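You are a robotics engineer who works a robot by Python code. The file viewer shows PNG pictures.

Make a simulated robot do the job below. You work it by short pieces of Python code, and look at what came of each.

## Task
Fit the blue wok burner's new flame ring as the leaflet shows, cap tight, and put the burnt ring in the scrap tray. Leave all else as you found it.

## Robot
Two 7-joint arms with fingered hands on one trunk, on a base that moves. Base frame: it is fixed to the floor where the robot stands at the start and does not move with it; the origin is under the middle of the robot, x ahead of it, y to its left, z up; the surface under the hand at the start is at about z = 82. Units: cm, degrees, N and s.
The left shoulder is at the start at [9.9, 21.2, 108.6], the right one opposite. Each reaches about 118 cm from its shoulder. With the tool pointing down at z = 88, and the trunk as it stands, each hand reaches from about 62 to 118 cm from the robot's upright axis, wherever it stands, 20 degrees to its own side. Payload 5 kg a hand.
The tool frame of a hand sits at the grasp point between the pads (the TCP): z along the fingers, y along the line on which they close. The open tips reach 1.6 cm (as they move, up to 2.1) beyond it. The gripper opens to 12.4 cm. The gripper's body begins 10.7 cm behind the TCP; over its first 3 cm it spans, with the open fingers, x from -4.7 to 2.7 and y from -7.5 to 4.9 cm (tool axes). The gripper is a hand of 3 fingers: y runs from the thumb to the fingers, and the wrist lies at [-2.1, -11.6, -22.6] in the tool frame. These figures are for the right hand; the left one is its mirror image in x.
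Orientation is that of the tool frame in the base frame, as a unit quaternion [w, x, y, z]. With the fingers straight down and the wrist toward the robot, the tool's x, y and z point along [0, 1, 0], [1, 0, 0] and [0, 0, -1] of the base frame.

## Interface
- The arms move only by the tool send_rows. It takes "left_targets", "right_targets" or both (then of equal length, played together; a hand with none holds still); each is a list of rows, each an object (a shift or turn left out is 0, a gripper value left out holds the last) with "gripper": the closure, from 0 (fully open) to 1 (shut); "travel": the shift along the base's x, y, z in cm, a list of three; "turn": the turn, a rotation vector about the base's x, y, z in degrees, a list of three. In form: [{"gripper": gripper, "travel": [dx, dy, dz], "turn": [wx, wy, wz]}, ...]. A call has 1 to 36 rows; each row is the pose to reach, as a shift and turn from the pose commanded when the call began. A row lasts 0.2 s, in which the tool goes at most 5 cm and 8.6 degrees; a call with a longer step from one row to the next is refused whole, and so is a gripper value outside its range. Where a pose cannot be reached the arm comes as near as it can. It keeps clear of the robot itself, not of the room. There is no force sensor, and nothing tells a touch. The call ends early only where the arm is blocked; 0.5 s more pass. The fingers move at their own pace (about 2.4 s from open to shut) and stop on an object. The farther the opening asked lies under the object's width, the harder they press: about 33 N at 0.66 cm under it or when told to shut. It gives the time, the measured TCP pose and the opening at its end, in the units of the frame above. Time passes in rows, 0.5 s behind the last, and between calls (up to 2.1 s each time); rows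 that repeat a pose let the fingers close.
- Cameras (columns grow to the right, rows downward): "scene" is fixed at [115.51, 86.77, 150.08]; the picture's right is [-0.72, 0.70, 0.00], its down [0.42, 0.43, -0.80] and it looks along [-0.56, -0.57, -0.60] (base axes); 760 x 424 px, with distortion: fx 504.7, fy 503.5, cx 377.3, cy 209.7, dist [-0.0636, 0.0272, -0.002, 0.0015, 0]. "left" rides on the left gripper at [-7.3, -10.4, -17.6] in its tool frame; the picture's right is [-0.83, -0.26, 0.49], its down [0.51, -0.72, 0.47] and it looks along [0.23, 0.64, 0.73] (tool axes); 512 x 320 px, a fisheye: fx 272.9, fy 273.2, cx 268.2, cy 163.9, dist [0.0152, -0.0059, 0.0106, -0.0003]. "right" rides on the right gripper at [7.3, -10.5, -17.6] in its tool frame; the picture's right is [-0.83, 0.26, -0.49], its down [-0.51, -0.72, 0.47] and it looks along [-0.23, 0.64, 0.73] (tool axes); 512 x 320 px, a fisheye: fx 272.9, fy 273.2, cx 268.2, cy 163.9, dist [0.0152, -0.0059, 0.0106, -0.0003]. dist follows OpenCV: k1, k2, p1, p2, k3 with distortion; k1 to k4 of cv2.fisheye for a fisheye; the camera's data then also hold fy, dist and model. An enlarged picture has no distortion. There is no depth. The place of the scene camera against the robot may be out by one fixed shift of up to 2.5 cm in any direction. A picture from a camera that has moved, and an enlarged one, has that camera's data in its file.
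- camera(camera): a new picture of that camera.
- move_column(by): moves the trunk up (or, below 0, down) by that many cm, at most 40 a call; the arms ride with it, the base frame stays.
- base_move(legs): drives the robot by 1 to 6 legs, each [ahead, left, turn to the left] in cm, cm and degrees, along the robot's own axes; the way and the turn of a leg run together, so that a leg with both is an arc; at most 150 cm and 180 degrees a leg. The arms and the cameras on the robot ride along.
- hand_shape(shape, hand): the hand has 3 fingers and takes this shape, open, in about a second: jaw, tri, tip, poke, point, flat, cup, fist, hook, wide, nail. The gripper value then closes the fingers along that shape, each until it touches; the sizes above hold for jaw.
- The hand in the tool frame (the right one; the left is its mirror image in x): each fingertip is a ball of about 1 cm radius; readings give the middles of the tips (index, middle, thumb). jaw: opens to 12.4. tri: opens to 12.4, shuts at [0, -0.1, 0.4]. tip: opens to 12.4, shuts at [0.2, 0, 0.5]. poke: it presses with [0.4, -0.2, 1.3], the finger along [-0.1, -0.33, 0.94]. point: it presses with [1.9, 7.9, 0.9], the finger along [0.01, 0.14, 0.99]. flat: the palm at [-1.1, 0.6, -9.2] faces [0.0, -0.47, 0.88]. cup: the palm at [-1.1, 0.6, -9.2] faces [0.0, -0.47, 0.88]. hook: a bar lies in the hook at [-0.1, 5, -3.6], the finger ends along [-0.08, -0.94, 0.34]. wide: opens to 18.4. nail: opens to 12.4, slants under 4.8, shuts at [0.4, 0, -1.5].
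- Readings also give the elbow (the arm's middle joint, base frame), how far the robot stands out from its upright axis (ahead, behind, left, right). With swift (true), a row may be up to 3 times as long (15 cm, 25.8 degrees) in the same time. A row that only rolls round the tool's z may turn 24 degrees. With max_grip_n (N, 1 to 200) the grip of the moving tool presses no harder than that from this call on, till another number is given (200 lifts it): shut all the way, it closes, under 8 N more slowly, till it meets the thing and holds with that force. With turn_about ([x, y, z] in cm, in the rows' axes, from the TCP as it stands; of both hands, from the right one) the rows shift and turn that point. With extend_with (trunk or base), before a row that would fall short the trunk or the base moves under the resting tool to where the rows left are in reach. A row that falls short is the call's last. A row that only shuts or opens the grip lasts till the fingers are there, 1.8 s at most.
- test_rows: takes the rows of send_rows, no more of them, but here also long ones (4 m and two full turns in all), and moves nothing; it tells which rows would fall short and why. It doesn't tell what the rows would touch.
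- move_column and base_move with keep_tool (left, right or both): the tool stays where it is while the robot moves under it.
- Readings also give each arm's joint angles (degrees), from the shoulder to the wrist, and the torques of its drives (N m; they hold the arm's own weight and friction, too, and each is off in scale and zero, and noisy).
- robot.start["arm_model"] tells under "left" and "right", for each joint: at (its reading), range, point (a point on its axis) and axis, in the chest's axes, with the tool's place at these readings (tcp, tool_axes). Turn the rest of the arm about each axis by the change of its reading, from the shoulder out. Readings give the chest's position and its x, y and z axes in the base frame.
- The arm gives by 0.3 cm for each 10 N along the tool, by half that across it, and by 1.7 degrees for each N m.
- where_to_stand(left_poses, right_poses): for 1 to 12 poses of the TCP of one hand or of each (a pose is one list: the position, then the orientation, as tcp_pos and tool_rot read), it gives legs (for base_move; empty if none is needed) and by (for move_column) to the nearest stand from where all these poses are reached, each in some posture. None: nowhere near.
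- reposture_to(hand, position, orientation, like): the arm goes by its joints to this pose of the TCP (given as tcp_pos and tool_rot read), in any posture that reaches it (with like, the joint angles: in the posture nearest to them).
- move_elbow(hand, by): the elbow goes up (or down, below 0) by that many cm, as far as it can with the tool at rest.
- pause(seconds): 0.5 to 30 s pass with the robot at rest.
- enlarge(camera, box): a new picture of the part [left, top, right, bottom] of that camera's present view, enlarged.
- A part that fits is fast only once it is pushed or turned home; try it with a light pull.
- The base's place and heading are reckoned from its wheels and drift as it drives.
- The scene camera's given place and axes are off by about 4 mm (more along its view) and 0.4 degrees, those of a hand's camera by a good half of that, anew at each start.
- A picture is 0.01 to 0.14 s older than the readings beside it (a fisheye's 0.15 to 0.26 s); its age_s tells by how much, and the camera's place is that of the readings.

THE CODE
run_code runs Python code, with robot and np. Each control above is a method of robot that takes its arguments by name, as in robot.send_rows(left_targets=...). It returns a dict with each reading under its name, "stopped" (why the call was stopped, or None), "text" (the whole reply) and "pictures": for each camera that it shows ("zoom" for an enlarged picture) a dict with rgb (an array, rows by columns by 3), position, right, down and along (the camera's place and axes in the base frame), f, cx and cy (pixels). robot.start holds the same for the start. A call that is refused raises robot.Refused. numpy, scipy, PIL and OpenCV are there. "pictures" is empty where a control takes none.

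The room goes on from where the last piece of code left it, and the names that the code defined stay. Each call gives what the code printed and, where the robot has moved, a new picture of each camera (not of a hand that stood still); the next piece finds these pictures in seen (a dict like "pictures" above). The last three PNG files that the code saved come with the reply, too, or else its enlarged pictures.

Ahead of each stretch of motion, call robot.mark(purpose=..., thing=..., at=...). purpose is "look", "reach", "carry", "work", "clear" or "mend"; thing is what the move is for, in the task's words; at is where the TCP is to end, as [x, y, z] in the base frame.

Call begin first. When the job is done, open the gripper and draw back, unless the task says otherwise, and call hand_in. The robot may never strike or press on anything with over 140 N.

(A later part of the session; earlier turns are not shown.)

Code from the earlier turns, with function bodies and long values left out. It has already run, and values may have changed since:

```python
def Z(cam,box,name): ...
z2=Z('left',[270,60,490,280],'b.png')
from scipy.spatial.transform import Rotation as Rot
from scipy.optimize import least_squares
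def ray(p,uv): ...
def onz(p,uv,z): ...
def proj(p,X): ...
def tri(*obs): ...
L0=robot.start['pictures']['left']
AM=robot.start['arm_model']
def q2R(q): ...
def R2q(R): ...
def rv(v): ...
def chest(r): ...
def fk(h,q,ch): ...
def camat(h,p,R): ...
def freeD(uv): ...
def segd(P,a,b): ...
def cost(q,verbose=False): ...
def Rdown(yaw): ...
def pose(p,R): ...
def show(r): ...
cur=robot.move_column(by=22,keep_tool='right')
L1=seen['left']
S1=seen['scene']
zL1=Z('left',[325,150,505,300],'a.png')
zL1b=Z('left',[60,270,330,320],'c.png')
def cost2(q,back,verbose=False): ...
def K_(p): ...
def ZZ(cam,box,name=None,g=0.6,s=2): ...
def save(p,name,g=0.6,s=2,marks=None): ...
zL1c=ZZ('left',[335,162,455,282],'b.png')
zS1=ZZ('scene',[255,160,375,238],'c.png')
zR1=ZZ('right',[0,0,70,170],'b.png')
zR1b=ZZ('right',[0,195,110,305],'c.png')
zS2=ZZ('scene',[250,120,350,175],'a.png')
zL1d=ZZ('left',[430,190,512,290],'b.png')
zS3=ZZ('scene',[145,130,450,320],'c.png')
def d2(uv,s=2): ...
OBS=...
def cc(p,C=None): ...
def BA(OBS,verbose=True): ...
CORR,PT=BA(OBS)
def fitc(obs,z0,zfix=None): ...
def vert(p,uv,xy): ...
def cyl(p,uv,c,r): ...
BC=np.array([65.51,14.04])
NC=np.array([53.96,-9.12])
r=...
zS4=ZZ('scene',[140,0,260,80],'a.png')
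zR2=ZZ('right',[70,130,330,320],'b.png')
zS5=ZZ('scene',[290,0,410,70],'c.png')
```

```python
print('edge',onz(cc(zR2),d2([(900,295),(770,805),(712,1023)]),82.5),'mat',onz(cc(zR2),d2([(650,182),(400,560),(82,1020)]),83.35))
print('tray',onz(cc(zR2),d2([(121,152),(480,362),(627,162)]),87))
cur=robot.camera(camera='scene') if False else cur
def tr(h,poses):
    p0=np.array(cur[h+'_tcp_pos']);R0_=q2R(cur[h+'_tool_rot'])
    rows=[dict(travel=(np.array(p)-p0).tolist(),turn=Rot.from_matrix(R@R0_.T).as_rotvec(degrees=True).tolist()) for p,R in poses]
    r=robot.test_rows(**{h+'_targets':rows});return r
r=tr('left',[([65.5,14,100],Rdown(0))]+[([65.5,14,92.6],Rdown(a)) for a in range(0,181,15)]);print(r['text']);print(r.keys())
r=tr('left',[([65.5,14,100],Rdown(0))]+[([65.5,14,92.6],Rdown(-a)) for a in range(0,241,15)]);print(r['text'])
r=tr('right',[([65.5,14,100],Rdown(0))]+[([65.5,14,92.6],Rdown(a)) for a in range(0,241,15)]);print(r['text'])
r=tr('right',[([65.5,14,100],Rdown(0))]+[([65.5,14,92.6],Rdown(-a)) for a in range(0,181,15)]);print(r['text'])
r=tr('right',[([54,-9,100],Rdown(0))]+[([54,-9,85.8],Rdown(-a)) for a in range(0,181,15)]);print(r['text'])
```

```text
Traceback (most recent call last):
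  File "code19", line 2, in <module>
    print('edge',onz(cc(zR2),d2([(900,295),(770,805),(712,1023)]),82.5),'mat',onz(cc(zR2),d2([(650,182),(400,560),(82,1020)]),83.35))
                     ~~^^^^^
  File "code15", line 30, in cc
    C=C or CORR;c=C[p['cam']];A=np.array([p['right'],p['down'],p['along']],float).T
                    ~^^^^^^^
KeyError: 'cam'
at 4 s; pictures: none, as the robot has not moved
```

```python
def ZZ(cam,box,name=None,g=0.6,s=2):
    p=robot.enlarge(camera=cam,box=[float(b) for b in box])['pictures']['zoom'];p['cam']=cam
    if name: save(p,name,g,s)
    return p
zR2['cam']='right';zS4['cam']=zS5['cam']='scene'
print('edge',onz(cc(zR2),d2([(900,295),(770,805),(712,1023)]),82.5),'mat',onz(cc(zR2),d2([(650,182),(400,560),(82,1020)]),83.35))
print('tray',onz(cc(zR2),d2([(121,152),(480,362),(627,162)]),87))
def tr(h,poses):
    p0=np.array(cur[h+'_tcp_pos']);R0_=q2R(cur[h+'_tool_rot'])
    rows=[dict(travel=(np.array(p)-p0).tolist(),turn=Rot.from_matrix(R@R0_.T).as_rotvec(degrees=True).tolist()) for p,R in poses]
    r=robot.test_rows(**{h+'_targets':rows});return r
r=tr('left',[([65.5,14,100],Rdown(0))]+[([65.5,14,92.6],Rdown(a)) for a in range(0,181,15)]);print(r['text']);print(r.keys())
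r=tr('left',[([65.5,14,100],Rdown(0))]+[([65.5,14,92.6],Rdown(-a)) for a in range(0,241,15)]);print(r['text'])
r=tr('right',[([65.5,14,100],Rdown(0))]+[([65.5,14,92.6],Rdown(a)) for a in range(0,241,15)]);print(r['text'])
r=tr('right',[([65.5,14,100],Rdown(0))]+[([65.5,14,92.6],Rdown(-a)) for a in range(0,181,15)]);print(r['text'])
r=tr('right',[([54,-9,100],Rdown(0))]+[([54,-9,85.8],Rdown(-a)) for a in range(0,181,15)]);print(r['text'])
```

```text
edge [[ 88.15 -42.07  82.5 ]
 [ 57.07 -42.32  82.5 ]
 [ 49.5  -42.28  82.5 ]] mat [[ 84.49 -23.2   83.35]
 [ 59.92 -22.36  83.35]
 [ 45.18 -21.52  83.35]]
tray [[ 68.56  -4.55  87.  ]
 [ 67.65 -20.82  87.  ]
 [ 81.89 -21.5   87.  ]]
left hand would fall short: row 10, 11, 12, 13, 14 (row 10: joint 6, 7 at its end (1 is at the shoulder); short by 0.2 cm and 17.0 degrees; another posture of the arm reaches the last pose; with extend_with the robot looks for a place from which the rows are in reach)
left fingertips at the last pose, as now bent (base frame): [[58.4, 14.8, 92.2], [58.4, 12.3, 92.1], [72.7, 13.9, 92.4]]
dict_keys(['stopped', 'text', 'left hand would fall short', 'left fingertips at the last pose, as now bent (base frame)', 'pictures'])
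left hand would fall short: row 15, 16, 17, 18 (row 15: joint 6, 7 at its end (1 is at the shoulder); short by 0.1 cm and 62.0 degrees; another posture of the arm reaches the last pose; with extend_with the robot looks for a place from which the rows are in reach)
left fingertips at the last pose, as now bent (base frame): [[62.7, 20.5, 92.2], [60.5, 19.2, 92.1], [69.1, 7.7, 92.4]]
right hand would fall short: row 8, 9, 10, 11, 12, 13, 14, 15 (row 8: joint 7 at its end (1 is at the shoulder); short by 0.0 cm and 18.0 degrees; another posture of the arm reaches the last pose; with extend_with the robot looks for a place from which the rows are in reach)
right fingertips at the last pose, as now bent (base frame): [[62.7, 7.4, 92.4], [60.5, 8.6, 92.3], [69.1, 20.2, 92.5]]
every row is in reach
right fingertips at the last pose, as now bent (base frame): [[58.4, 13.1, 92.4], [58.3, 15.6, 92.3], [72.7, 14.0, 92.5]]
every row is in reach
right fingertips at the last pose, as now bent (base frame): [[46.9, -9.9, 85.6], [46.8, -7.4, 85.5], [61.2, -9.0, 85.7]]
at 4 s; pictures: scene
```

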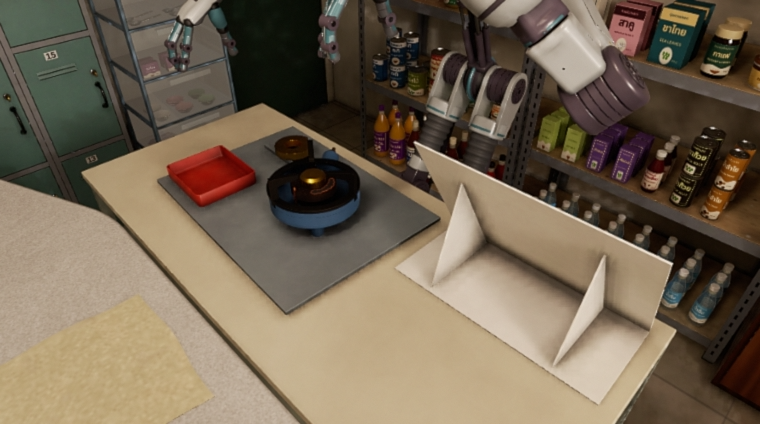

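```python
from scipy.spatial.transform import Slerp
CMD={h:(np.array(cur[h+'_tcp_pos'],float),Rdown(0)) for h in('left','right')}
GR={'left':0.,'right':0.}
def rvec(R): return Rot.from_matrix(R).as_rotvec(degrees=True)
def mj(t): return t*t*(3-2*t)
def path(h,wps,n=None,vmax=4.0,wmax=7.5,smooth=0.12,start=None):
    """wps: list of (p,R[,g]); one flowing path with rounded corners"""
    p0,R0_=start or CMD[h];P=[p0];Rs=[R0_];G=[GR[h]]
    for w in wps: P.append(np.array(w[0],float));Rs.append(w[1]);G.append(w[2] if len(w)>2 and w[2] is not None else G[-1])
    P=np.array(P)
    seg=np.array([max(np.linalg.norm(P[i+1]-P[i])/vmax,np.linalg.norm(rvec(Rs[i+1]@Rs[i].T))/wmax,0.05) for i in range(len(P)-1)])
    s=np.r_[0,np.cumsum(seg)];T=s[-1]
    if n is None: n=int(np.ceil(T+3))
    v=np.minimum(1,np.minimum((np.arange(n)+.7)/2.5,(n-np.arange(n)-.5)/3.0));u=np.cumsum(v)/v.sum()*T
    u[-1]=T;sl=Slerp(s,Rot.from_matrix(np.array(Rs)))
    out=[]
    for x in u:
        w=min(smooth*10,x,T-x);xs=np.clip(x+np.linspace(-w,w,7),0,T)
        p=np.array([np.interp(xs,s,P[:,k]).mean() for k in range(3)])
        out.append((p,sl(xs).mean().as_matrix(),float(np.interp(x,s,G))))
    return out
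def torows(h,pl):
    p0,R0_=CMD[h]
    return [dict(travel=(p-p0).tolist(),turn=rvec(R@R0_.T).tolist(),gripper=float(np.clip(g,0,1))) for p,R,g in pl]
def brief(r):
    print('t',r['t'],'stopped',r.get('stopped'))
    for h in('left','right'):
        R=q2R(r[h+'_tool_rot']);p=np.array(r[h+'_tcp_pos'])
        print(h,p,'err',p-CMD[h][0],'rot err',rvec(R@CMD[h][1].T),'open',r[h+'_opening'],'\n  q',r[h+'_joint angles'],'elbow',r[h+'_elbow'],'\n  tips',r[h+'_fingertips'],'tq',r[h+'_joint torques'])
    print('chest',r['chest position'],r['robot x, y, heading'])
    for k in r:
        if 'short' in k: print(k,r[k])
def go(left=None,right=None,**kw):
    global cur
    pls={h:pl for h,pl in(('left',left),('right',right)) if pl}
    n=max(len(p) for p in pls.values())
    for h in pls: pls[h]=pls[h]+[pls[h][-1]]*(n-len(pls[h]))
    for a in range(0,n,36):
        r=robot.send_rows(**{h+'_targets':torows(h,pl[a:a+36]) for h,pl in pls.items()},**kw);cur=r
        for h,pl in pls.items():
            e=pl[a:a+36][-1];CMD[h]=(e[0],e[1]);GR[h]=e[2]
        if r.get('stopped'): print(r['text']);break
    brief(r);return r
def test(left=None,right=None):
    for h,pl in(('left',left),('right',right)):
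        if pl:
            rows=torows(h,pl)
            if len(rows)>36: rows=[rows[int(round(i))] for i in np.linspace(0,len(rows)-1,36)]
            print(len(pl),robot.test_rows(**{h+'_targets':rows})['text'].split('\n')[0])
def track(h,pl,q=None,ch=None):
    q=np.array(cur[h+'_joint angles'],float) if q is None else q.copy();ch=ch or chest(cur);rg=np.array(AM[h]['range']);out=[]
    for w in pl:
        p,R=w[:2];qa=q.copy()
        def f(x):
            a,B,_=fk(h,x,ch);return np.r_[(a-p)*3,rvec(B@R.T)*1.5,(x-qa)*0.03]
        s=least_squares(f,np.clip(q,rg[:,0]+2.01,rg[:,1]-2.01),bounds=(rg[:,0]+2,rg[:,1]-2));q=s.x
        out.append((q.copy(),fk(h,q,ch)[2],np.linalg.norm(s.fun[:6])))
    return out
LB=np.array([[46+15*a,37.6+42*b,82.6+26*a] for a in np.linspace(0,1,12) for b in np.linspace(0,1,20)])
def rep(h,pl,q=None,k=4):
    o=track(h,pl,q)
    for i,(q,pts,e) in enumerate(o):
        if i%k==0 or i==len(o)-1: print(i,q.round(0),'el',pts[3].round(0),'wr',pts[5].round(0),'e%.1f'%e,'leaf %.1f'%min(segd(LB,pts[3],pts[5]).min(),segd(LB,pts[1],pts[3]).min()))
    return o[-1][0]
def u(a): return np.array([np.cos(np.radians(a)),np.sin(np.radians(a)),0])
B3=np.r_[BC,0]
mB=(PT['B1']+PT['B2']+PT['B3']+PT['B4'])/4;aB=np.degrees(np.arctan2(*(mB[:2]-BC)[::-1]));print('aB',aB)
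for n_ in 'AC':
    m=sum(PT[n_+str(i)] for i in(1,2,3,4))/4;print(n_,np.degrees(np.arctan2(*(m[:2]-BC)[::-1])))
gB=B3+u(aB)*5.05+[0,0,94.45];RB=Rdown(aB+90)
pr=path('right',[(gB+[-1,-5,9],RB,0.6),(gB+[0,0,4],RB,0.65)])
pl=path('left',[([70,35,120],Rdown(-80),0.4)])
qr=rep('right',pr);ql=rep('left',pl);test(pl,pr)
pc=path('left',[([66,18,103],Rdown(-150)),([65.5,14,93.2],Rdown(-165))],start=pl[-1][:2]);ql=rep('left',pc,ql)
ql=rep('left',[(np.array([65.5,14,93.2]),Rdown(a)) for a in range(-165,101,10)],ql,2)
```

```text
aB -126.64027977722785
A -6.551176309962134
C 113.21009166131165
0 [  67.   65.  -43.  128. -130.   83. -127.] el [ 23. -63. 117.] wr [ 51. -31. 128.] e0.0 leaf 71.7
4 [  73.   44.  -52.  129. -144.  108. -106.] el [ 35. -52. 110.] wr [ 50. -14. 127.] e0.0 leaf 56.2
8 [ 100.   28.  -84.  121. -131.  113.  -66.] el [ 48. -41. 123.] wr [ 51.   3. 126.] e0.0 leaf 39.9
12 [ 102.   14.  -92.  109. -129.  112.  -54.] el [ 52. -30. 123.] wr [ 52.  15. 121.] e0.0 leaf 27.8
13 [ 101.   14.  -93.  108. -129.  112.  -54.] el [ 52. -29. 123.] wr [ 52.  15. 121.] e0.0 leaf 27.2
0 [  77.   49.  -26.  128.   58. -111.   47.] el [ 34.  56. 115.] wr [ 49.  27. 145.] e0.0 leaf 26.4
4 [ 72.  52. -20. 119.  71. -98.  17.] el [ 31.  58. 114.] wr [ 55.  35. 144.] e0.0 leaf 26.9
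8 [ 73.  50. -19. 104.  86. -98. -17.] el [ 32.  57. 114.] wr [ 62.  42. 143.] e0.0 leaf 23.8
12 [  78.   46.  -21.   89.   93. -107.  -44.] el [ 36.  55. 115.] wr [ 70.  47. 143.] e0.0 leaf 20.9
13 [  79.   46.  -21.   89.   94. -108.  -45.] el [ 36.  55. 115.] wr [ 70.  47. 143.] e0.0 leaf 20.8
14 every row is in reach
14 every row is in reach
0 [  78.   45.  -21.   89.   94. -108.  -46.] el [ 36.  54. 115.] wr [ 70.  46. 142.] e0.0 leaf 20.4
4 [  78.   41.  -29.   88.   99. -113.  -65.] el [ 38.  51. 113.] wr [ 74.  38. 136.] e0.0 leaf 15.8
8 [  83.   39.  -49.   87.  106. -113.  -86.] el [ 41.  49. 115.] wr [ 77.  27. 129.] e0.0 leaf 13.0
12 [  84.   33.  -63.   84.  102. -113. -108.] el [ 43.  45. 113.] wr [ 77.  17. 118.] e0.0 leaf 8.8
14 [  83.   32.  -65.   83.  100. -113. -111.] el [ 44.  43. 112.] wr [ 77.  15. 116.] e0.0 leaf 8.5
0 [  83.   32.  -65.   83.  100. -113. -111.] el [ 44.  43. 112.] wr [ 77.  15. 116.] e0.0 leaf 8.5
2 [  80.   35.  -61.   85.  102. -104.  -96.] el [ 41.  46. 111.] wr [ 76.  19. 116.] e0.0 leaf 7.2
4 [ 77.  39. -58.  90. 101. -93. -80.] el [ 39.  49. 111.] wr [ 74.  22. 116.] e0.0 leaf 6.5
6 [ 74.  43. -55.  96.  97. -82. -62.] el [ 36.  52. 110.] wr [ 71.  25. 116.] e0.0 leaf 6.7
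8 [ 71.  47. -54. 102.  90. -71. -42.] el [ 33.  54. 110.] wr [ 67.  26. 116.] e0.0 leaf 7.7
10 [ 68.  50. -53. 109.  77. -65. -18.] el [ 31.  56. 110.] wr [ 63.  25. 116.] e0.0 leaf 9.6
12 [ 64.  50. -51. 115.  60. -65.   8.] el [ 29.  56. 108.] wr [ 59.  24. 116.] e0.0 leaf 12.3
14 [ 61.  48. -49. 119.  44. -72.  32.] el [ 29.  55. 106.] wr [ 56.  21. 116.] e0.0 leaf 15.0
16 [ 60.  44. -49. 121.  31. -85.  51.] el [ 30.  52. 104.] wr [ 54.  17. 116.] e0.0 leaf 16.8
18 [  60.   38.  -49.  121.   22. -100.   67.] el [ 32.  49. 102.] wr [ 54.  13. 116.] e0.0 leaf 17.2
20 [  62.   34.  -52.  119.   17. -113.   84.] el [ 34.  45. 101.] wr [ 55.   9. 116.] e0.0 leaf 16.5
22 [  90.   38.  -84.  114.   42. -113.  124.] el [ 43.  48. 117.] wr [ 57.   6. 116.] e0.1 leaf 16.1
24 [ 101.   34.  -97.  108.   60. -113.  148.] el [ 46.  45. 123.] wr [ 60.   3. 116.] e0.0 leaf 17.2
26 [ 106.   30. -102.  101.   75. -113.  167.] el [ 48.  42. 126.] wr [ 64.   2. 116.] e0.0 leaf 18.1
at 4 s; pictures: scene
```

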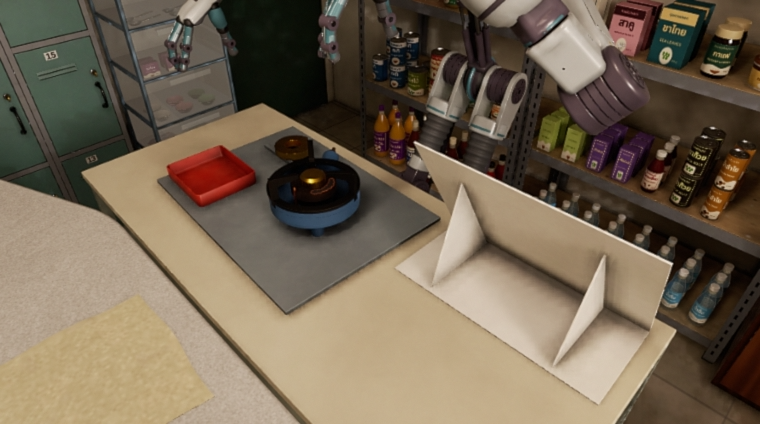

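```python
robot.mark(purpose='reach',thing='pan support',at=gB.tolist())
r=go(pl,pr)
```

```text
t 7.2 stopped None
left [ 70.01  34.81 119.88] err [ 0.01 -0.19 -0.12] rot err [ 0.01 -0.11 -0.02] open 7.31 
  q [80.7, 49.8, -27.9, 89.0, 97.9, -102.5, -45.4] elbow [34.64, 56.78, 117.75] 
  tips [[-0.74, 4.69, 0.57], [1.54, 4.6, 0.54], [0.04, -4.81, 0.24]] tq [37.47, 14.36, 17.31, 8.8, 0.55, 1.05, 0.32]
right [62.24 10.   98.67] err [-0.26  0.01  0.22] rot err [-0.15  0.05 -0.02] open 4.32 
  q [109.7, 12.7, -101.3, 107.9, -121.3, 104.7, -48.6] elbow [52.37, -28.35, 129.62] 
  tips [[0.82, 3.08, 0.49], [-1.54, 3.08, 0.53], [-0.05, -3.32, 0.43]] tq [59.84, 1.09, 13.15, 1.73, -0.83, 0.42, 0.08]
chest [3.23, 0.02, 131.53] [0.21, 0.38, -0.1]
at 7 s; pictures: scene, right, left
```

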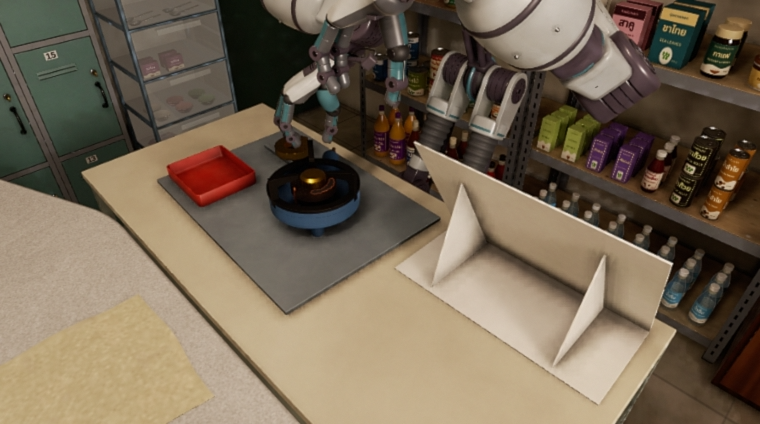

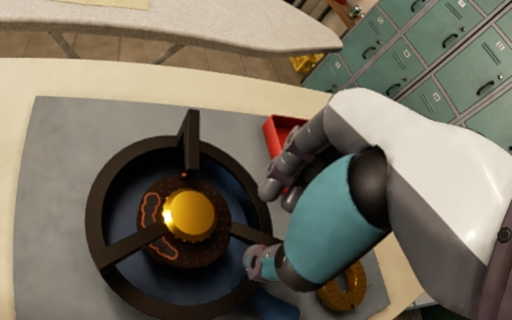

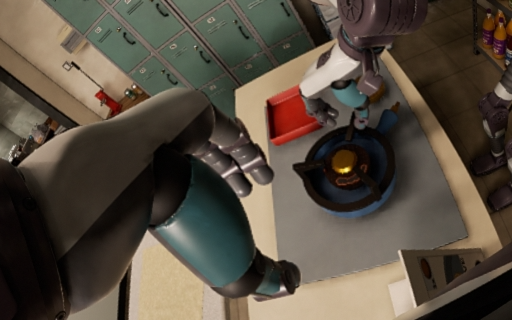

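```python
def circ(c,r,z,n=36): return np.array([[c[0]+r*np.cos(a),c[1]+r*np.sin(a),z] for a in np.linspace(0,2*np.pi,n,endpoint=False)])
def tips(h,r=None):
    r=r or cur;return np.array(r[h+'_fingertips'])@q2R(r[h+'_tool_rot']).T+r[h+'_tcp_pos']
def balls(p,h):
    q=cc(p);o=[]
    for t in tips(h):
        d=t-q['position'];d/=np.linalg.norm(d);a=np.cross(d,[0,0,1.]);a/=np.linalg.norm(a);b=np.cross(d,a)
        o+=[t+a*np.cos(x)+b*np.sin(x) for x in np.linspace(0,6.28,16,endpoint=False)]
    return np.array(o)
def ZM(cam,X,half,name,marks=None,g=0.6,hands=()):
    b=dict(robot.camera(camera=cam)['pictures'][cam]);b['cam']=cam
    c=proj(cc(b),X);W,Hh=b['rgb'].shape[1],b['rgb'].shape[0];hx=half*(1.78 if cam=='scene' else 1)
    box=[max(0,c[0]-hx),max(0,c[1]-half),min(W,c[0]+hx),min(Hh,c[1]+half)]
    p=ZZ(cam,np.round(box));m=list(marks or [])+[(balls(p,h),(255,0,255)) for h in hands]
    save(cc(p),name,g,2,m);return p
MP=np.array([PT[k] for k in PT if k[0] in 'ABCp'])
mk=[(MP,(0,255,0)),(circ(BC,2.12,93.42,16),(255,0,0)),(circ(BC,4.8,91.4),(0,255,255))]
zR3=ZM('right',[65.5,14,93],105,'a.png',mk,hands=['right'])
zL3=ZM('left',[65.5,14,95],55,'b.png',mk,hands=['right'])
zS6=ZM('scene',[63.5,12,96],40,'c.png',mk,hands=['right'])
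```

```text
at 7 s; pictures: a.png, b.png, c.png
```

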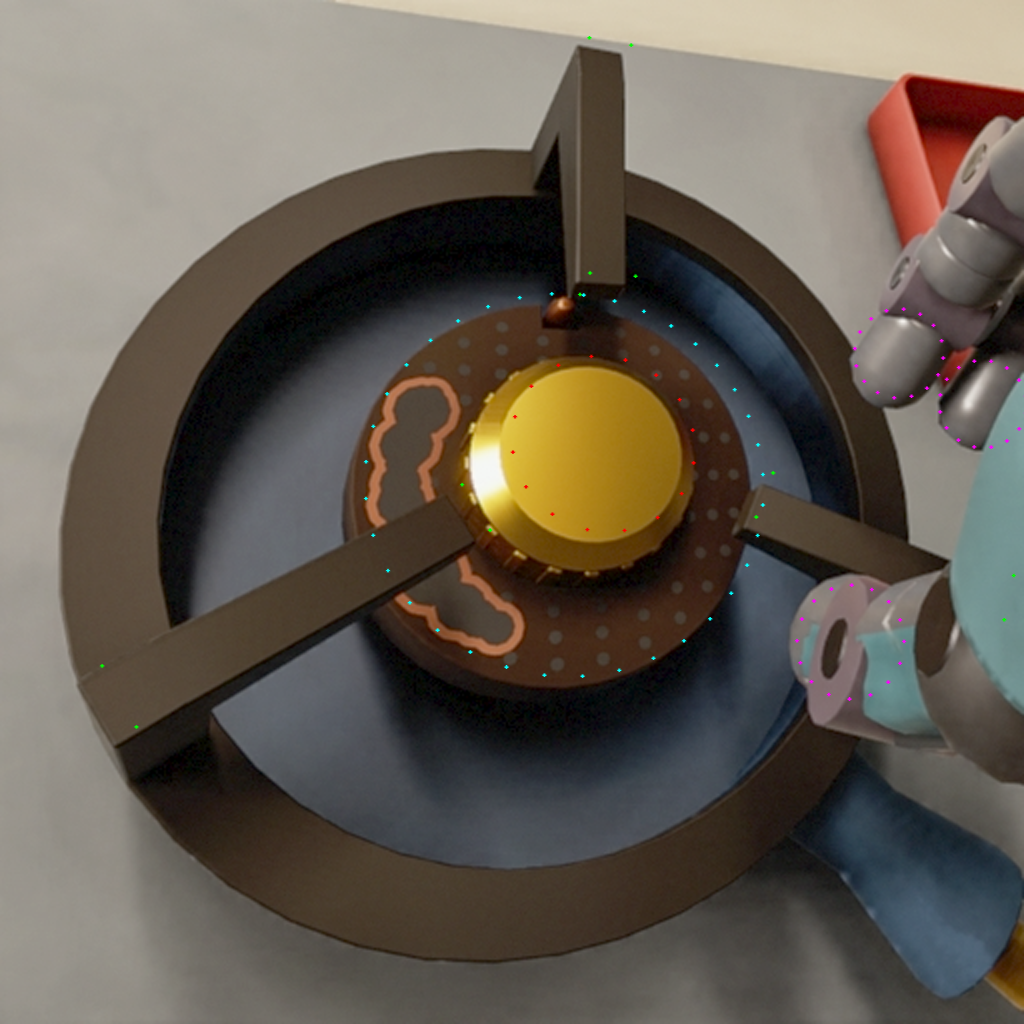

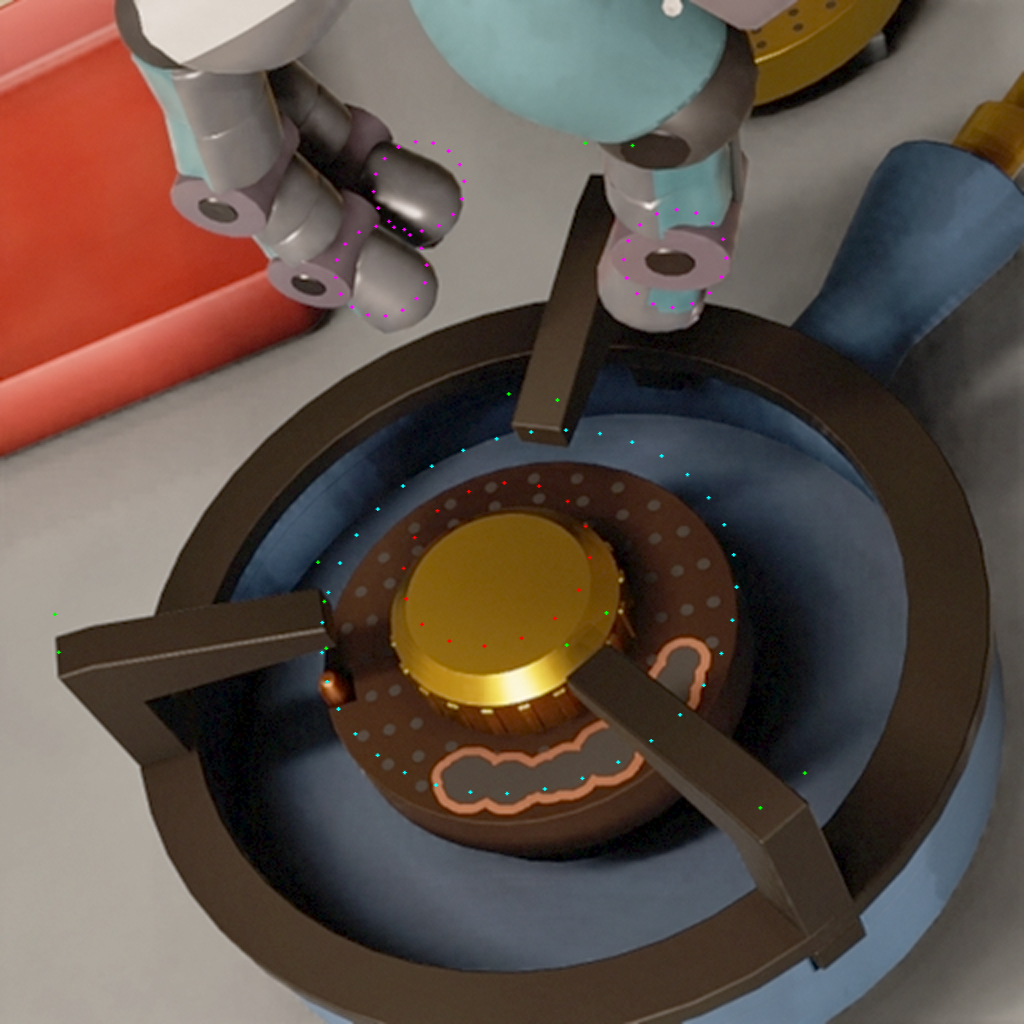

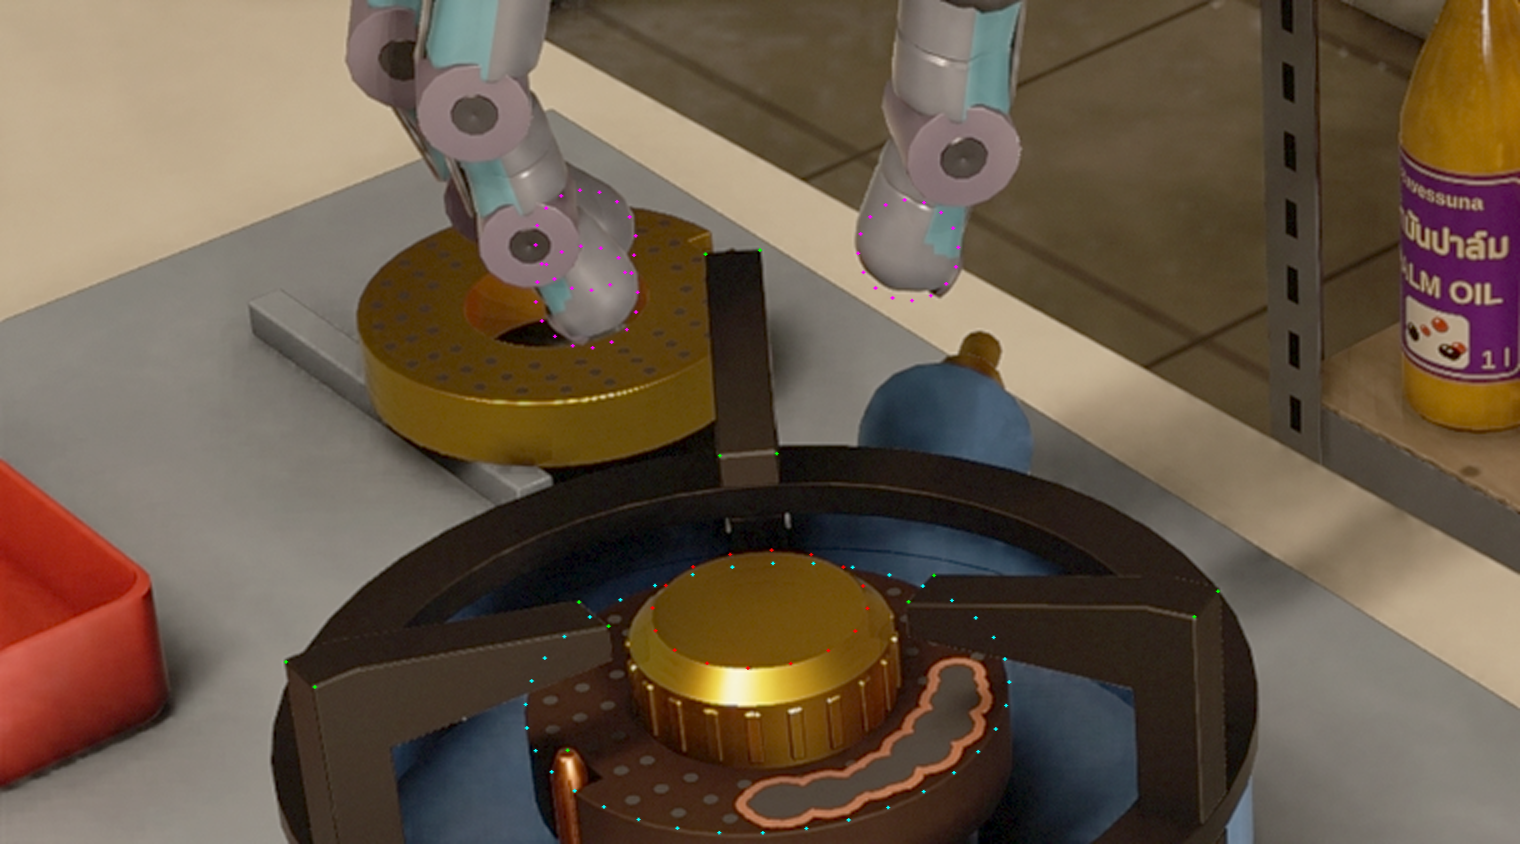

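```python
for k,v in dict(A1=(580,46),A2=(622,55),A3=(578,285),A4=(625,286),B3=(763,486),B4=(745,528),C1=(79,682),C2=(117,746),C3=(447,497),C4=(474,541)).items(): OBS[k].append((zR3,v))
for k,v in dict(A2=(56,637),A1=(59,675),A4=(321,590),A3=(328,628),B1=(590,175),B3=(513,426),B4=(562,431),C3=(568,679),C4=(608,645),C1=(765,840),C2=(809,805)).items(): OBS[k].append((zL3,v))
C_old=CORR;PT_old=PT
CORR2,PT2=BA(OBS)
for p in (z2,zL1c,zL3,zR1,zR3): print(p['position'],p['along'],p['age_s'])
for h,p in(('left',zL3),('right',zR3)):
    R=q2R(cur[h+'_tool_rot']);print(R.T@(p['position']-cur[h+'_tcp_pos']),R.T@p['along'])
    a,B,_=fk(h,cur[h+'_joint angles'],chest(cur));print(a-cur[h+'_tcp_pos'],rvec(B@R.T))
print(tips('right'))
```

```text
{'scene': array([-1.98, -0.2 , -0.69, -0.4 ,  0.02,  0.26]), 'left': array([-0.34, -0.19,  0.26, -0.05,  0.02,  0.09]), 'right': array([-0.37, -0.6 ,  0.26,  0.02,  0.12, -0.34])}
A1 [75.71 13.71 95.89] [0.01 0.02 0.01 0.04 0.02 0.07]
A2 [75.6  12.64 95.89] [0.04 0.02 0.02 0.04 0.05 0.06]
A3 [69.65 14.45 94.72] [0.04 0.03 0.02 0.04 0.04 0.03]
A4 [69.54 13.37 94.71] [0.03 0.04 0.02 0.03 0.01 0.03]
B1 [60.65  6.13 95.83] [0.04 0.02 0.03 0.12]
B2 [59.74  6.82 95.87] [0.03 0.03 0.03]
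B3 [64.3  11.08 94.69] [0.02 0.02 0.02 0.04 0.11]
B4 [63.38 11.74 94.63] [0.06 0.02 0.03 0.03 0.07]
C1 [62.67 23.46 95.92] [0.04 0.02 0.02 0.03 0.03]
C2 [61.69 23.05 95.84] [0.03 0.02 0.02 0.03 0.03]
C3 [65.06 17.86 94.69] [0.02 0.05 0.03 0.01 0.06]
C4 [64.09 17.45 94.67] [0.09 0.02 0.03 0.02 0.03]
pin [70.49 13.77 91.89] [0.01 0.02 0.01]
mFL [87.76 32.75 83.14] [0.02 0.02]
mNR [ 45.7  -21.22  83.23] [0.01 0.01]
mNL [48.15 34.37 83.05] [0.02 0.02]
s1 [ 58.26 -16.78  84.22] [0.02 0.02]
s2 [ 57.35 -16.75  84.28] [0.01 0.01]
n1 [49.76 -8.78 86.08] [0.02 0.02]
n2 [50.47 -8.8  86.12] [0.02 0.02]
[ 50.06  16.53 117.74] [ 0.64  0.23 -0.73] 0.239
[ 50.26  16.61 139.57] [ 0.64  0.23 -0.73] 0.25
[ 61.04  43.96 137.5 ] [ 0.34 -0.59 -0.73] 0.24
[ 52.26 -22.57 123.03] [ 0.64 -0.23 -0.73] 0.172
[ 58.36  22.13 116.12] [ 0.37 -0.57 -0.73] 0.195
[ -7.21 -10.56 -17.64] [0.23 0.64 0.73]
[0.   0.07 0.12] [-0.02 -0.07  0.14]
[  7.37 -10.34 -17.48] [-0.23  0.64  0.73]
[ 0.17 -0.05  0.08] [-0.05 -0.03 -0.16]
[[65.2   8.82 98.18]
 [63.79  6.92 98.15]
 [59.55 11.94 98.24]]
at 7 s; pictures: none, as the robot has not moved
```

```python
CORR={'scene':C_old['scene'],'left':np.zeros(6),'right':np.zeros(6)}
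zR4=ZM('right',tips('right').mean(0),65,'a.png',hands=['right'])
zL4=ZM('left',tips('left').mean(0),85,'b.png',hands=['left'])
zS7=ZM('scene',tips('left').mean(0),42,'c.png',hands=['left'])
for p,h in((zR4,'right'),(zL4,'left'),(zS7,'left'),(zS6,'right'),(zL3,'right')): print(proj(cc(p),tips(h))*2+.5,2*p['f']/((tips(h)-p['position'])@p['along']))
```

```text
[[478.33 283.73]
 [639.57 380.45]
 [385.49 837.05]] [ 85.3   83.23 102.7 ]
[[523.29 294.69]
 [412.88 364.83]
 [649.43 878.73]] [59.92 58.84 79.9 ]
[[ 640.    359.73]
 [ 549.65  409.22]
 [1123.54  510.57]] [65.46 66.81 70.17]
[[586.28 296.53]
 [585.25 239.82]
 [907.84 249.79]] [50.76 49.86 50.12]
[[382.94 274.19]
 [420.97 189.36]
 [677.37 261.82]] [44.73 44.15 48.36]
at 7 s; pictures: a.png, b.png, c.png
```

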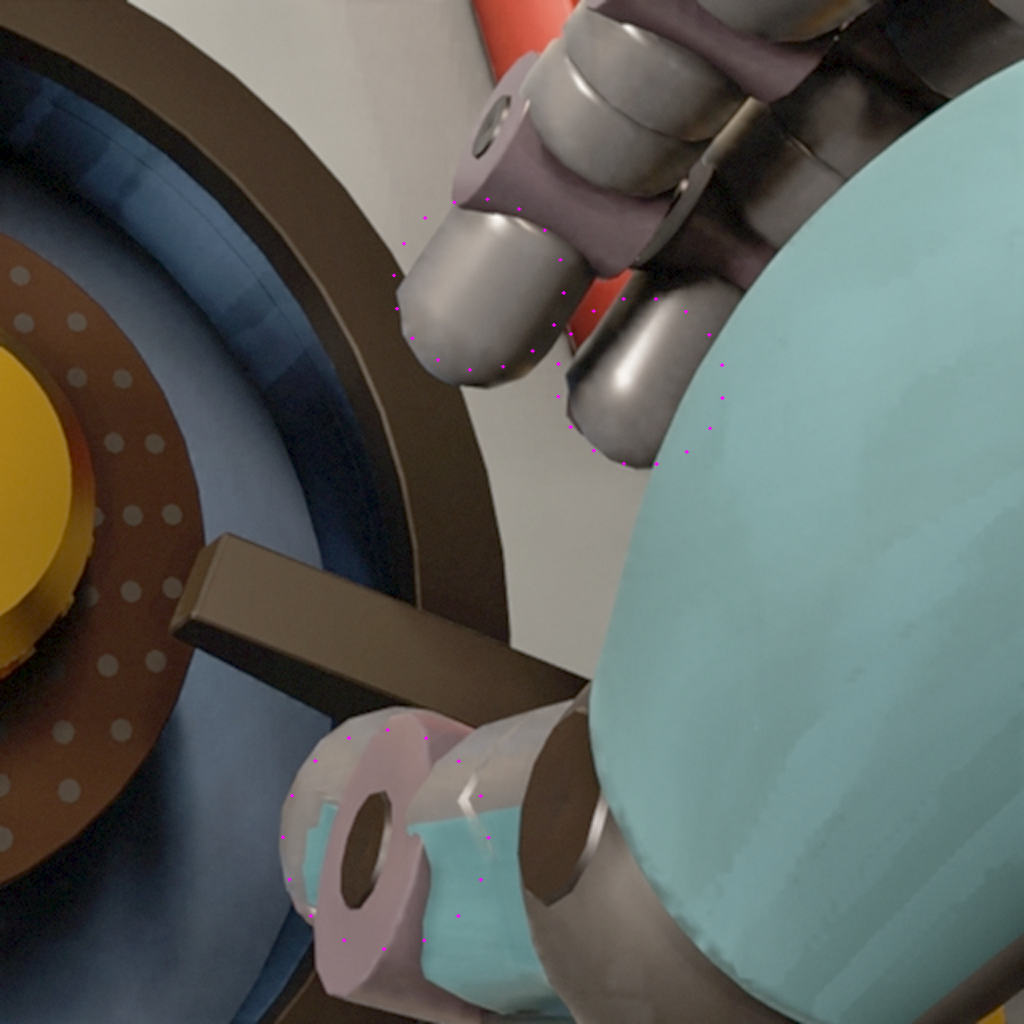

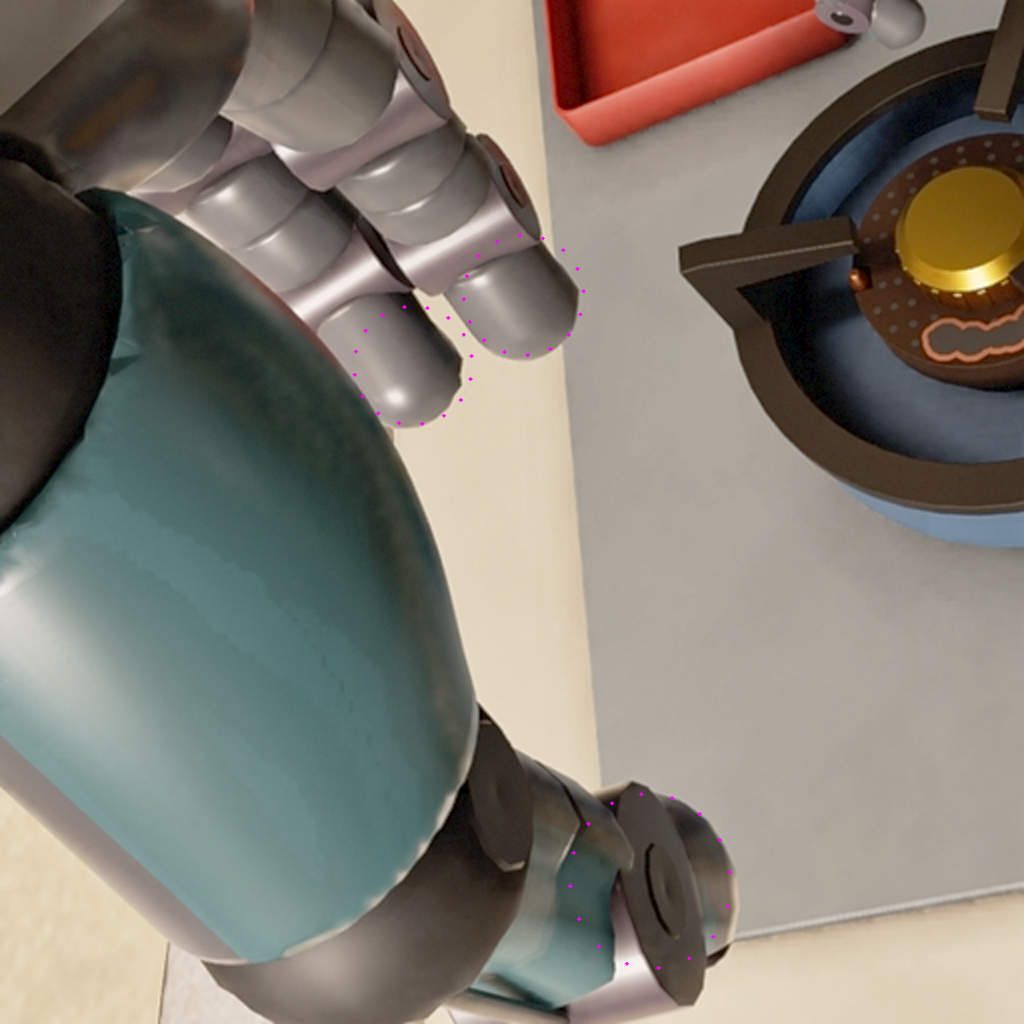

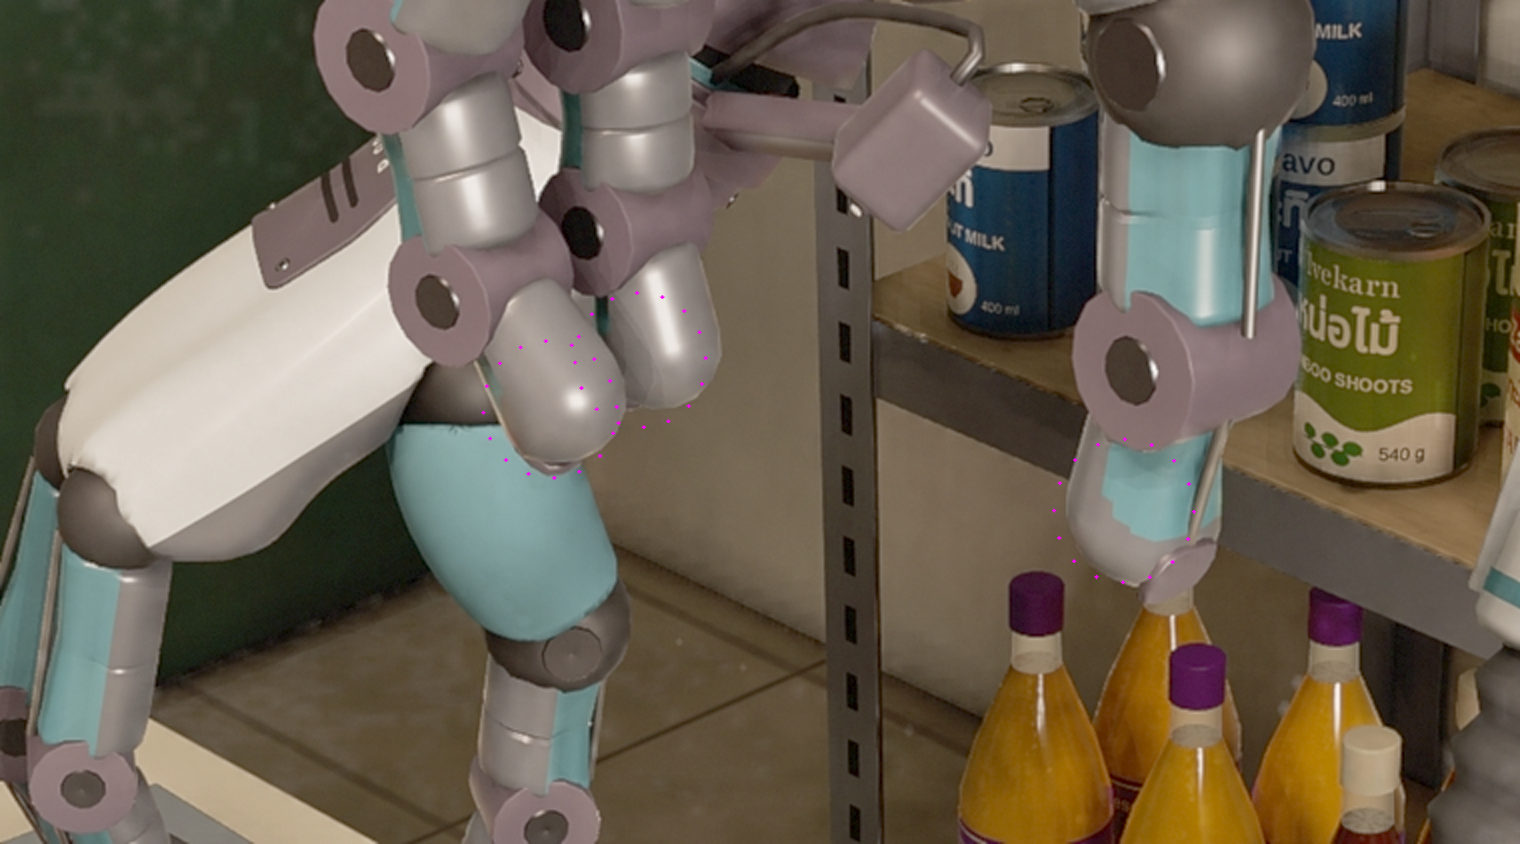

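```python
VIEW={}
def tag(ps,vid,tcp):
    VIEW[vid]=np.array(tcp,float)
    for p in ps: p['vid']=vid
tag([z2,L0],'L0',[60.53,23.79,100.21]);tag([zL1,zL1b,zL1c,zL1d,L1],'L1',[60.53,23.92,122.16]);tag([zL3,zL4],'L2',cur['left_tcp_pos'])
tag([zR1,zR1b,zR2],'R1',[62.66,-29.81,105.45]);tag([zR3,zR4],'R2',cur['right_tcp_pos'])
def cv_(p,C,E):
    q=cc(p,C);v=p.get('vid')
    if v in E:
        e=E[v];R=rv(e[3:]);o=VIEW[v]
        q['position']=o+R@(q['position']-o)+e[:3]
        for k in('right','down','along'): q[k]=R@q[k]
    return q
tR=tips('right');tL=tips('left')
TOBS=[(zR4,'R2',tR,[(485,298),(645,388),(392,821)]),(zL4,'L2',tL,[(521,299),(407,368),(648,880)]),(zS7,'L2',tL,[(655,345),(560,403),(1140,507)]),(zS6,'R2',tR,[(587,288),(585,232),(909,240)]),(zL3,'R2',tR[:2],[(393,288),(420,204)])]
def BA2(OBS,TOBS,verbose=True):
    names=list(OBS);vs=list(VIEW);nv=len(vs)
    X0=np.array([tri(*[(cc(p),d2(u_)) for p,u_ in OBS[n]])[0] for n in names])
    def un(x): return {k:x[6*i:6*i+6] for i,k in enumerate(('scene','left','right'))},{v:x[18+6*i:24+6*i] for i,v in enumerate(vs)},x[18+6*nv:].reshape(-1,3)
    def f(x):
        C,E,X=un(x);r=[];cache={}
        def cam(p):
            if id(p) not in cache: cache[id(p)]=cv_(p,C,E)
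            return cache[id(p)]
        for n,P in zip(names,X):
            for p,u_ in OBS[n]:
                q=cam(p);r+=list(np.cross(ray(q,d2(u_)),P-q['position'])/0.03)
        for p,v,T,us in TOBS:
            q=cam(p);e=E[v];T2=VIEW[v]+(T-VIEW[v])@rv(e[3:]).T+e[:3]
            for P,u_ in zip(T2,us): r+=list(np.cross(ray(q,d2(u_)),P-q['position'])/0.1)
        r+=list(C['scene']/[1.5,1.5,1.5,.3,.3,.3])+list(C['left']/[.15,.15,.25,.2,.2,.2])+list(C['right']/[.15,.15,.25,.2,.2,.2])
        for v in vs: r+=list(E[v]/[.2,.2,.2,.2,.2,.2])
        return np.array(r)
    s=least_squares(f,np.r_[CORR['scene'],CORR['left'],CORR['right'],np.zeros(6*nv),X0.ravel()])
    C,E,X=un(s.x)
    if verbose:
        print(C,E,sep='\n');print('cost',s.cost)
        for n,P in zip(names,X): print(n,P,np.array([np.linalg.norm(np.cross(ray(cv_(p,C,E),d2(u_)),P-cv_(p,C,E)['position'])) for p,u_ in OBS[n]]))
    return C,E,dict(zip(names,X))
CORR,EV,PT=BA2(OBS,TOBS)
print(np.mean([PT[a+str(i)] for a in 'ABC' for i in(1,2,3,4)],0))
```

```text
{'scene': array([-2.04, -0.33, -0.72, -0.43,  0.09,  0.23]), 'left': array([-0.01,  0.  ,  0.1 ,  0.15, -0.01, -0.08]), 'right': array([-0.03, -0.05,  0.19,  0.15, -0.08, -0.05])}
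{'L0': array([-0.01,  0.01, -0.04,  0.07,  0.12, -0.13]), 'L1': array([-0.19,  0.05,  0.13,  0.05,  0.03, -0.05]), 'L2': array([-0.01,  0.03,  0.09, -0.35,  0.15,  0.2 ]), 'R1': array([-0.  , -0.01, -0.2 , -0.06,  0.12,  0.02]), 'R2': array([ 0.18, -0.06,  0.  , -0.01, -0.17,  0.07])}
cost 45.882585152298084
A1 [75.5  13.44 95.74] [0.02 0.03 0.01 0.02 0.02 0.03]
A2 [75.39 12.37 95.73] [0.02 0.01 0.   0.02 0.02 0.03]
A3 [69.39 14.19 94.56] [0.04 0.03 0.02 0.04 0.04 0.03]
A4 [69.29 13.1  94.56] [0.03 0.03 0.03 0.04 0.01 0.02]
B1 [60.35  5.85 95.71] [0.01 0.01 0.01 0.03]
B2 [59.44  6.55 95.72] [0.01 0.01 0.02]
B3 [64.01 10.82 94.54] [0.02 0.01 0.02 0.05 0.04]
B4 [63.09 11.48 94.49] [0.04 0.02 0.03 0.01 0.01]
C1 [62.36 23.25 95.76] [0.02 0.01 0.01 0.03 0.04]
C2 [61.38 22.83 95.69] [0.02 0.02 0.01 0.02 0.02]
C3 [64.77 17.61 94.54] [0.01 0.04 0.03 0.01 0.05]
C4 [63.78 17.2  94.52] [0.05 0.01 0.04 0.03 0.02]
pin [70.23 13.51 91.73] [0.02 0.02 0.02]
mFL [87.6  32.61 83.02] [0.01 0.01]
mNR [ 45.35 -21.55  83.03] [0.01 0.01]
mNL [47.81 34.18 82.86] [0. 0.]
s1 [ 57.93 -17.12  84.  ] [0.01 0.01]
s2 [ 57.01 -17.09  84.06] [0. 0.]
n1 [49.41 -9.11 85.88] [0.01 0.01]
n2 [50.12 -9.12 85.92] [0.01 0.01]
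[65.73 14.06 95.13]
at 7 s; pictures: none, as the robot has not moved
```

```python
BC=np.array([65.73,14.05]);B3=np.r_[BC,0];DZ=-0.22
def off(h): return np.array(cur[h+'_tcp_pos'])-CMD[h][0]
gB=B3+u(aB)*5.05+[0,0,94.28]
gBc=gB-EV['R2'][:3]-off('right');print(gBc)
robot.mark(purpose='reach',thing='pan support',at=gB.tolist())
pr=path('right',[(gBc,RB,0.72)],vmax=1.5)
pr+=[(gBc,RB,1.0)]*2
r=go(right=pr);print(tips('right'))
```

```text
[62.79 10.05 94.06]
t 11.0 stopped None
left [ 70.09  34.84 119.99] err [ 0.09 -0.16 -0.01] rot err [ 0.01 -0.11  0.1 ] open 7.31 
  q [81.2, 50.3, -28.7, 89.2, 98.4, -102.0, -45.3] elbow [34.29, 56.95, 118.11] 
  tips [[-0.74, 4.69, 0.57], [1.54, 4.6, 0.54], [0.04, -4.81, 0.24]] tq [37.14, 14.14, 16.67, 8.19, 0.55, 0.8, 0.31]
right [62.84 10.23 94.07] err [0.05 0.18 0.01] rot err [-0.15  0.05 -0.02] open 0.47 
  q [108.3, 11.5, -105.3, 105.7, -123.3, 101.1, -47.2] elbow [52.79, -27.47, 128.21] 
  tips [[1.5, 1.06, 0.49], [-1.49, 1.4, 0.48], [-0.2, -1.23, 0.15]] tq [60.36, 3.89, 12.28, 4.08, 0.45, 2.18, -0.54]
chest [3.26, 0.05, 131.49] [0.21, 0.38, -0.1]
[[64.59 10.8  93.58]
 [63.07  8.2  93.6 ]
 [61.73 10.8  93.92]]
at 11 s; pictures: scene, right
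```

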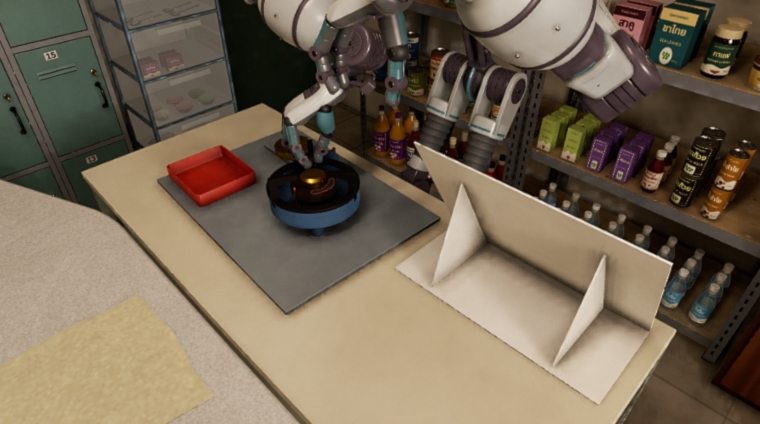

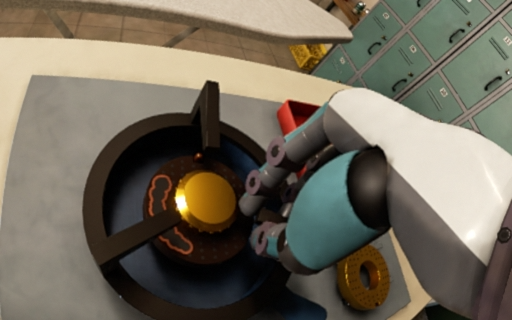

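```python
MP=np.array([PT[k] for k in PT if k[0] in 'ABCp'])
mk=[(MP,(0,255,0))]
zR5=ZM('right',tips('right').mean(0),50,'a.png',mk,hands=['right'])
zL5=ZM('left',[63,11,94],30,'b.png',mk,hands=['right'])
zS8=ZM('scene',[63.5,12,95],25,'c.png',mk,hands=['right'])
```

```text
at 11 s; pictures: a.png, b.png, c.png
```

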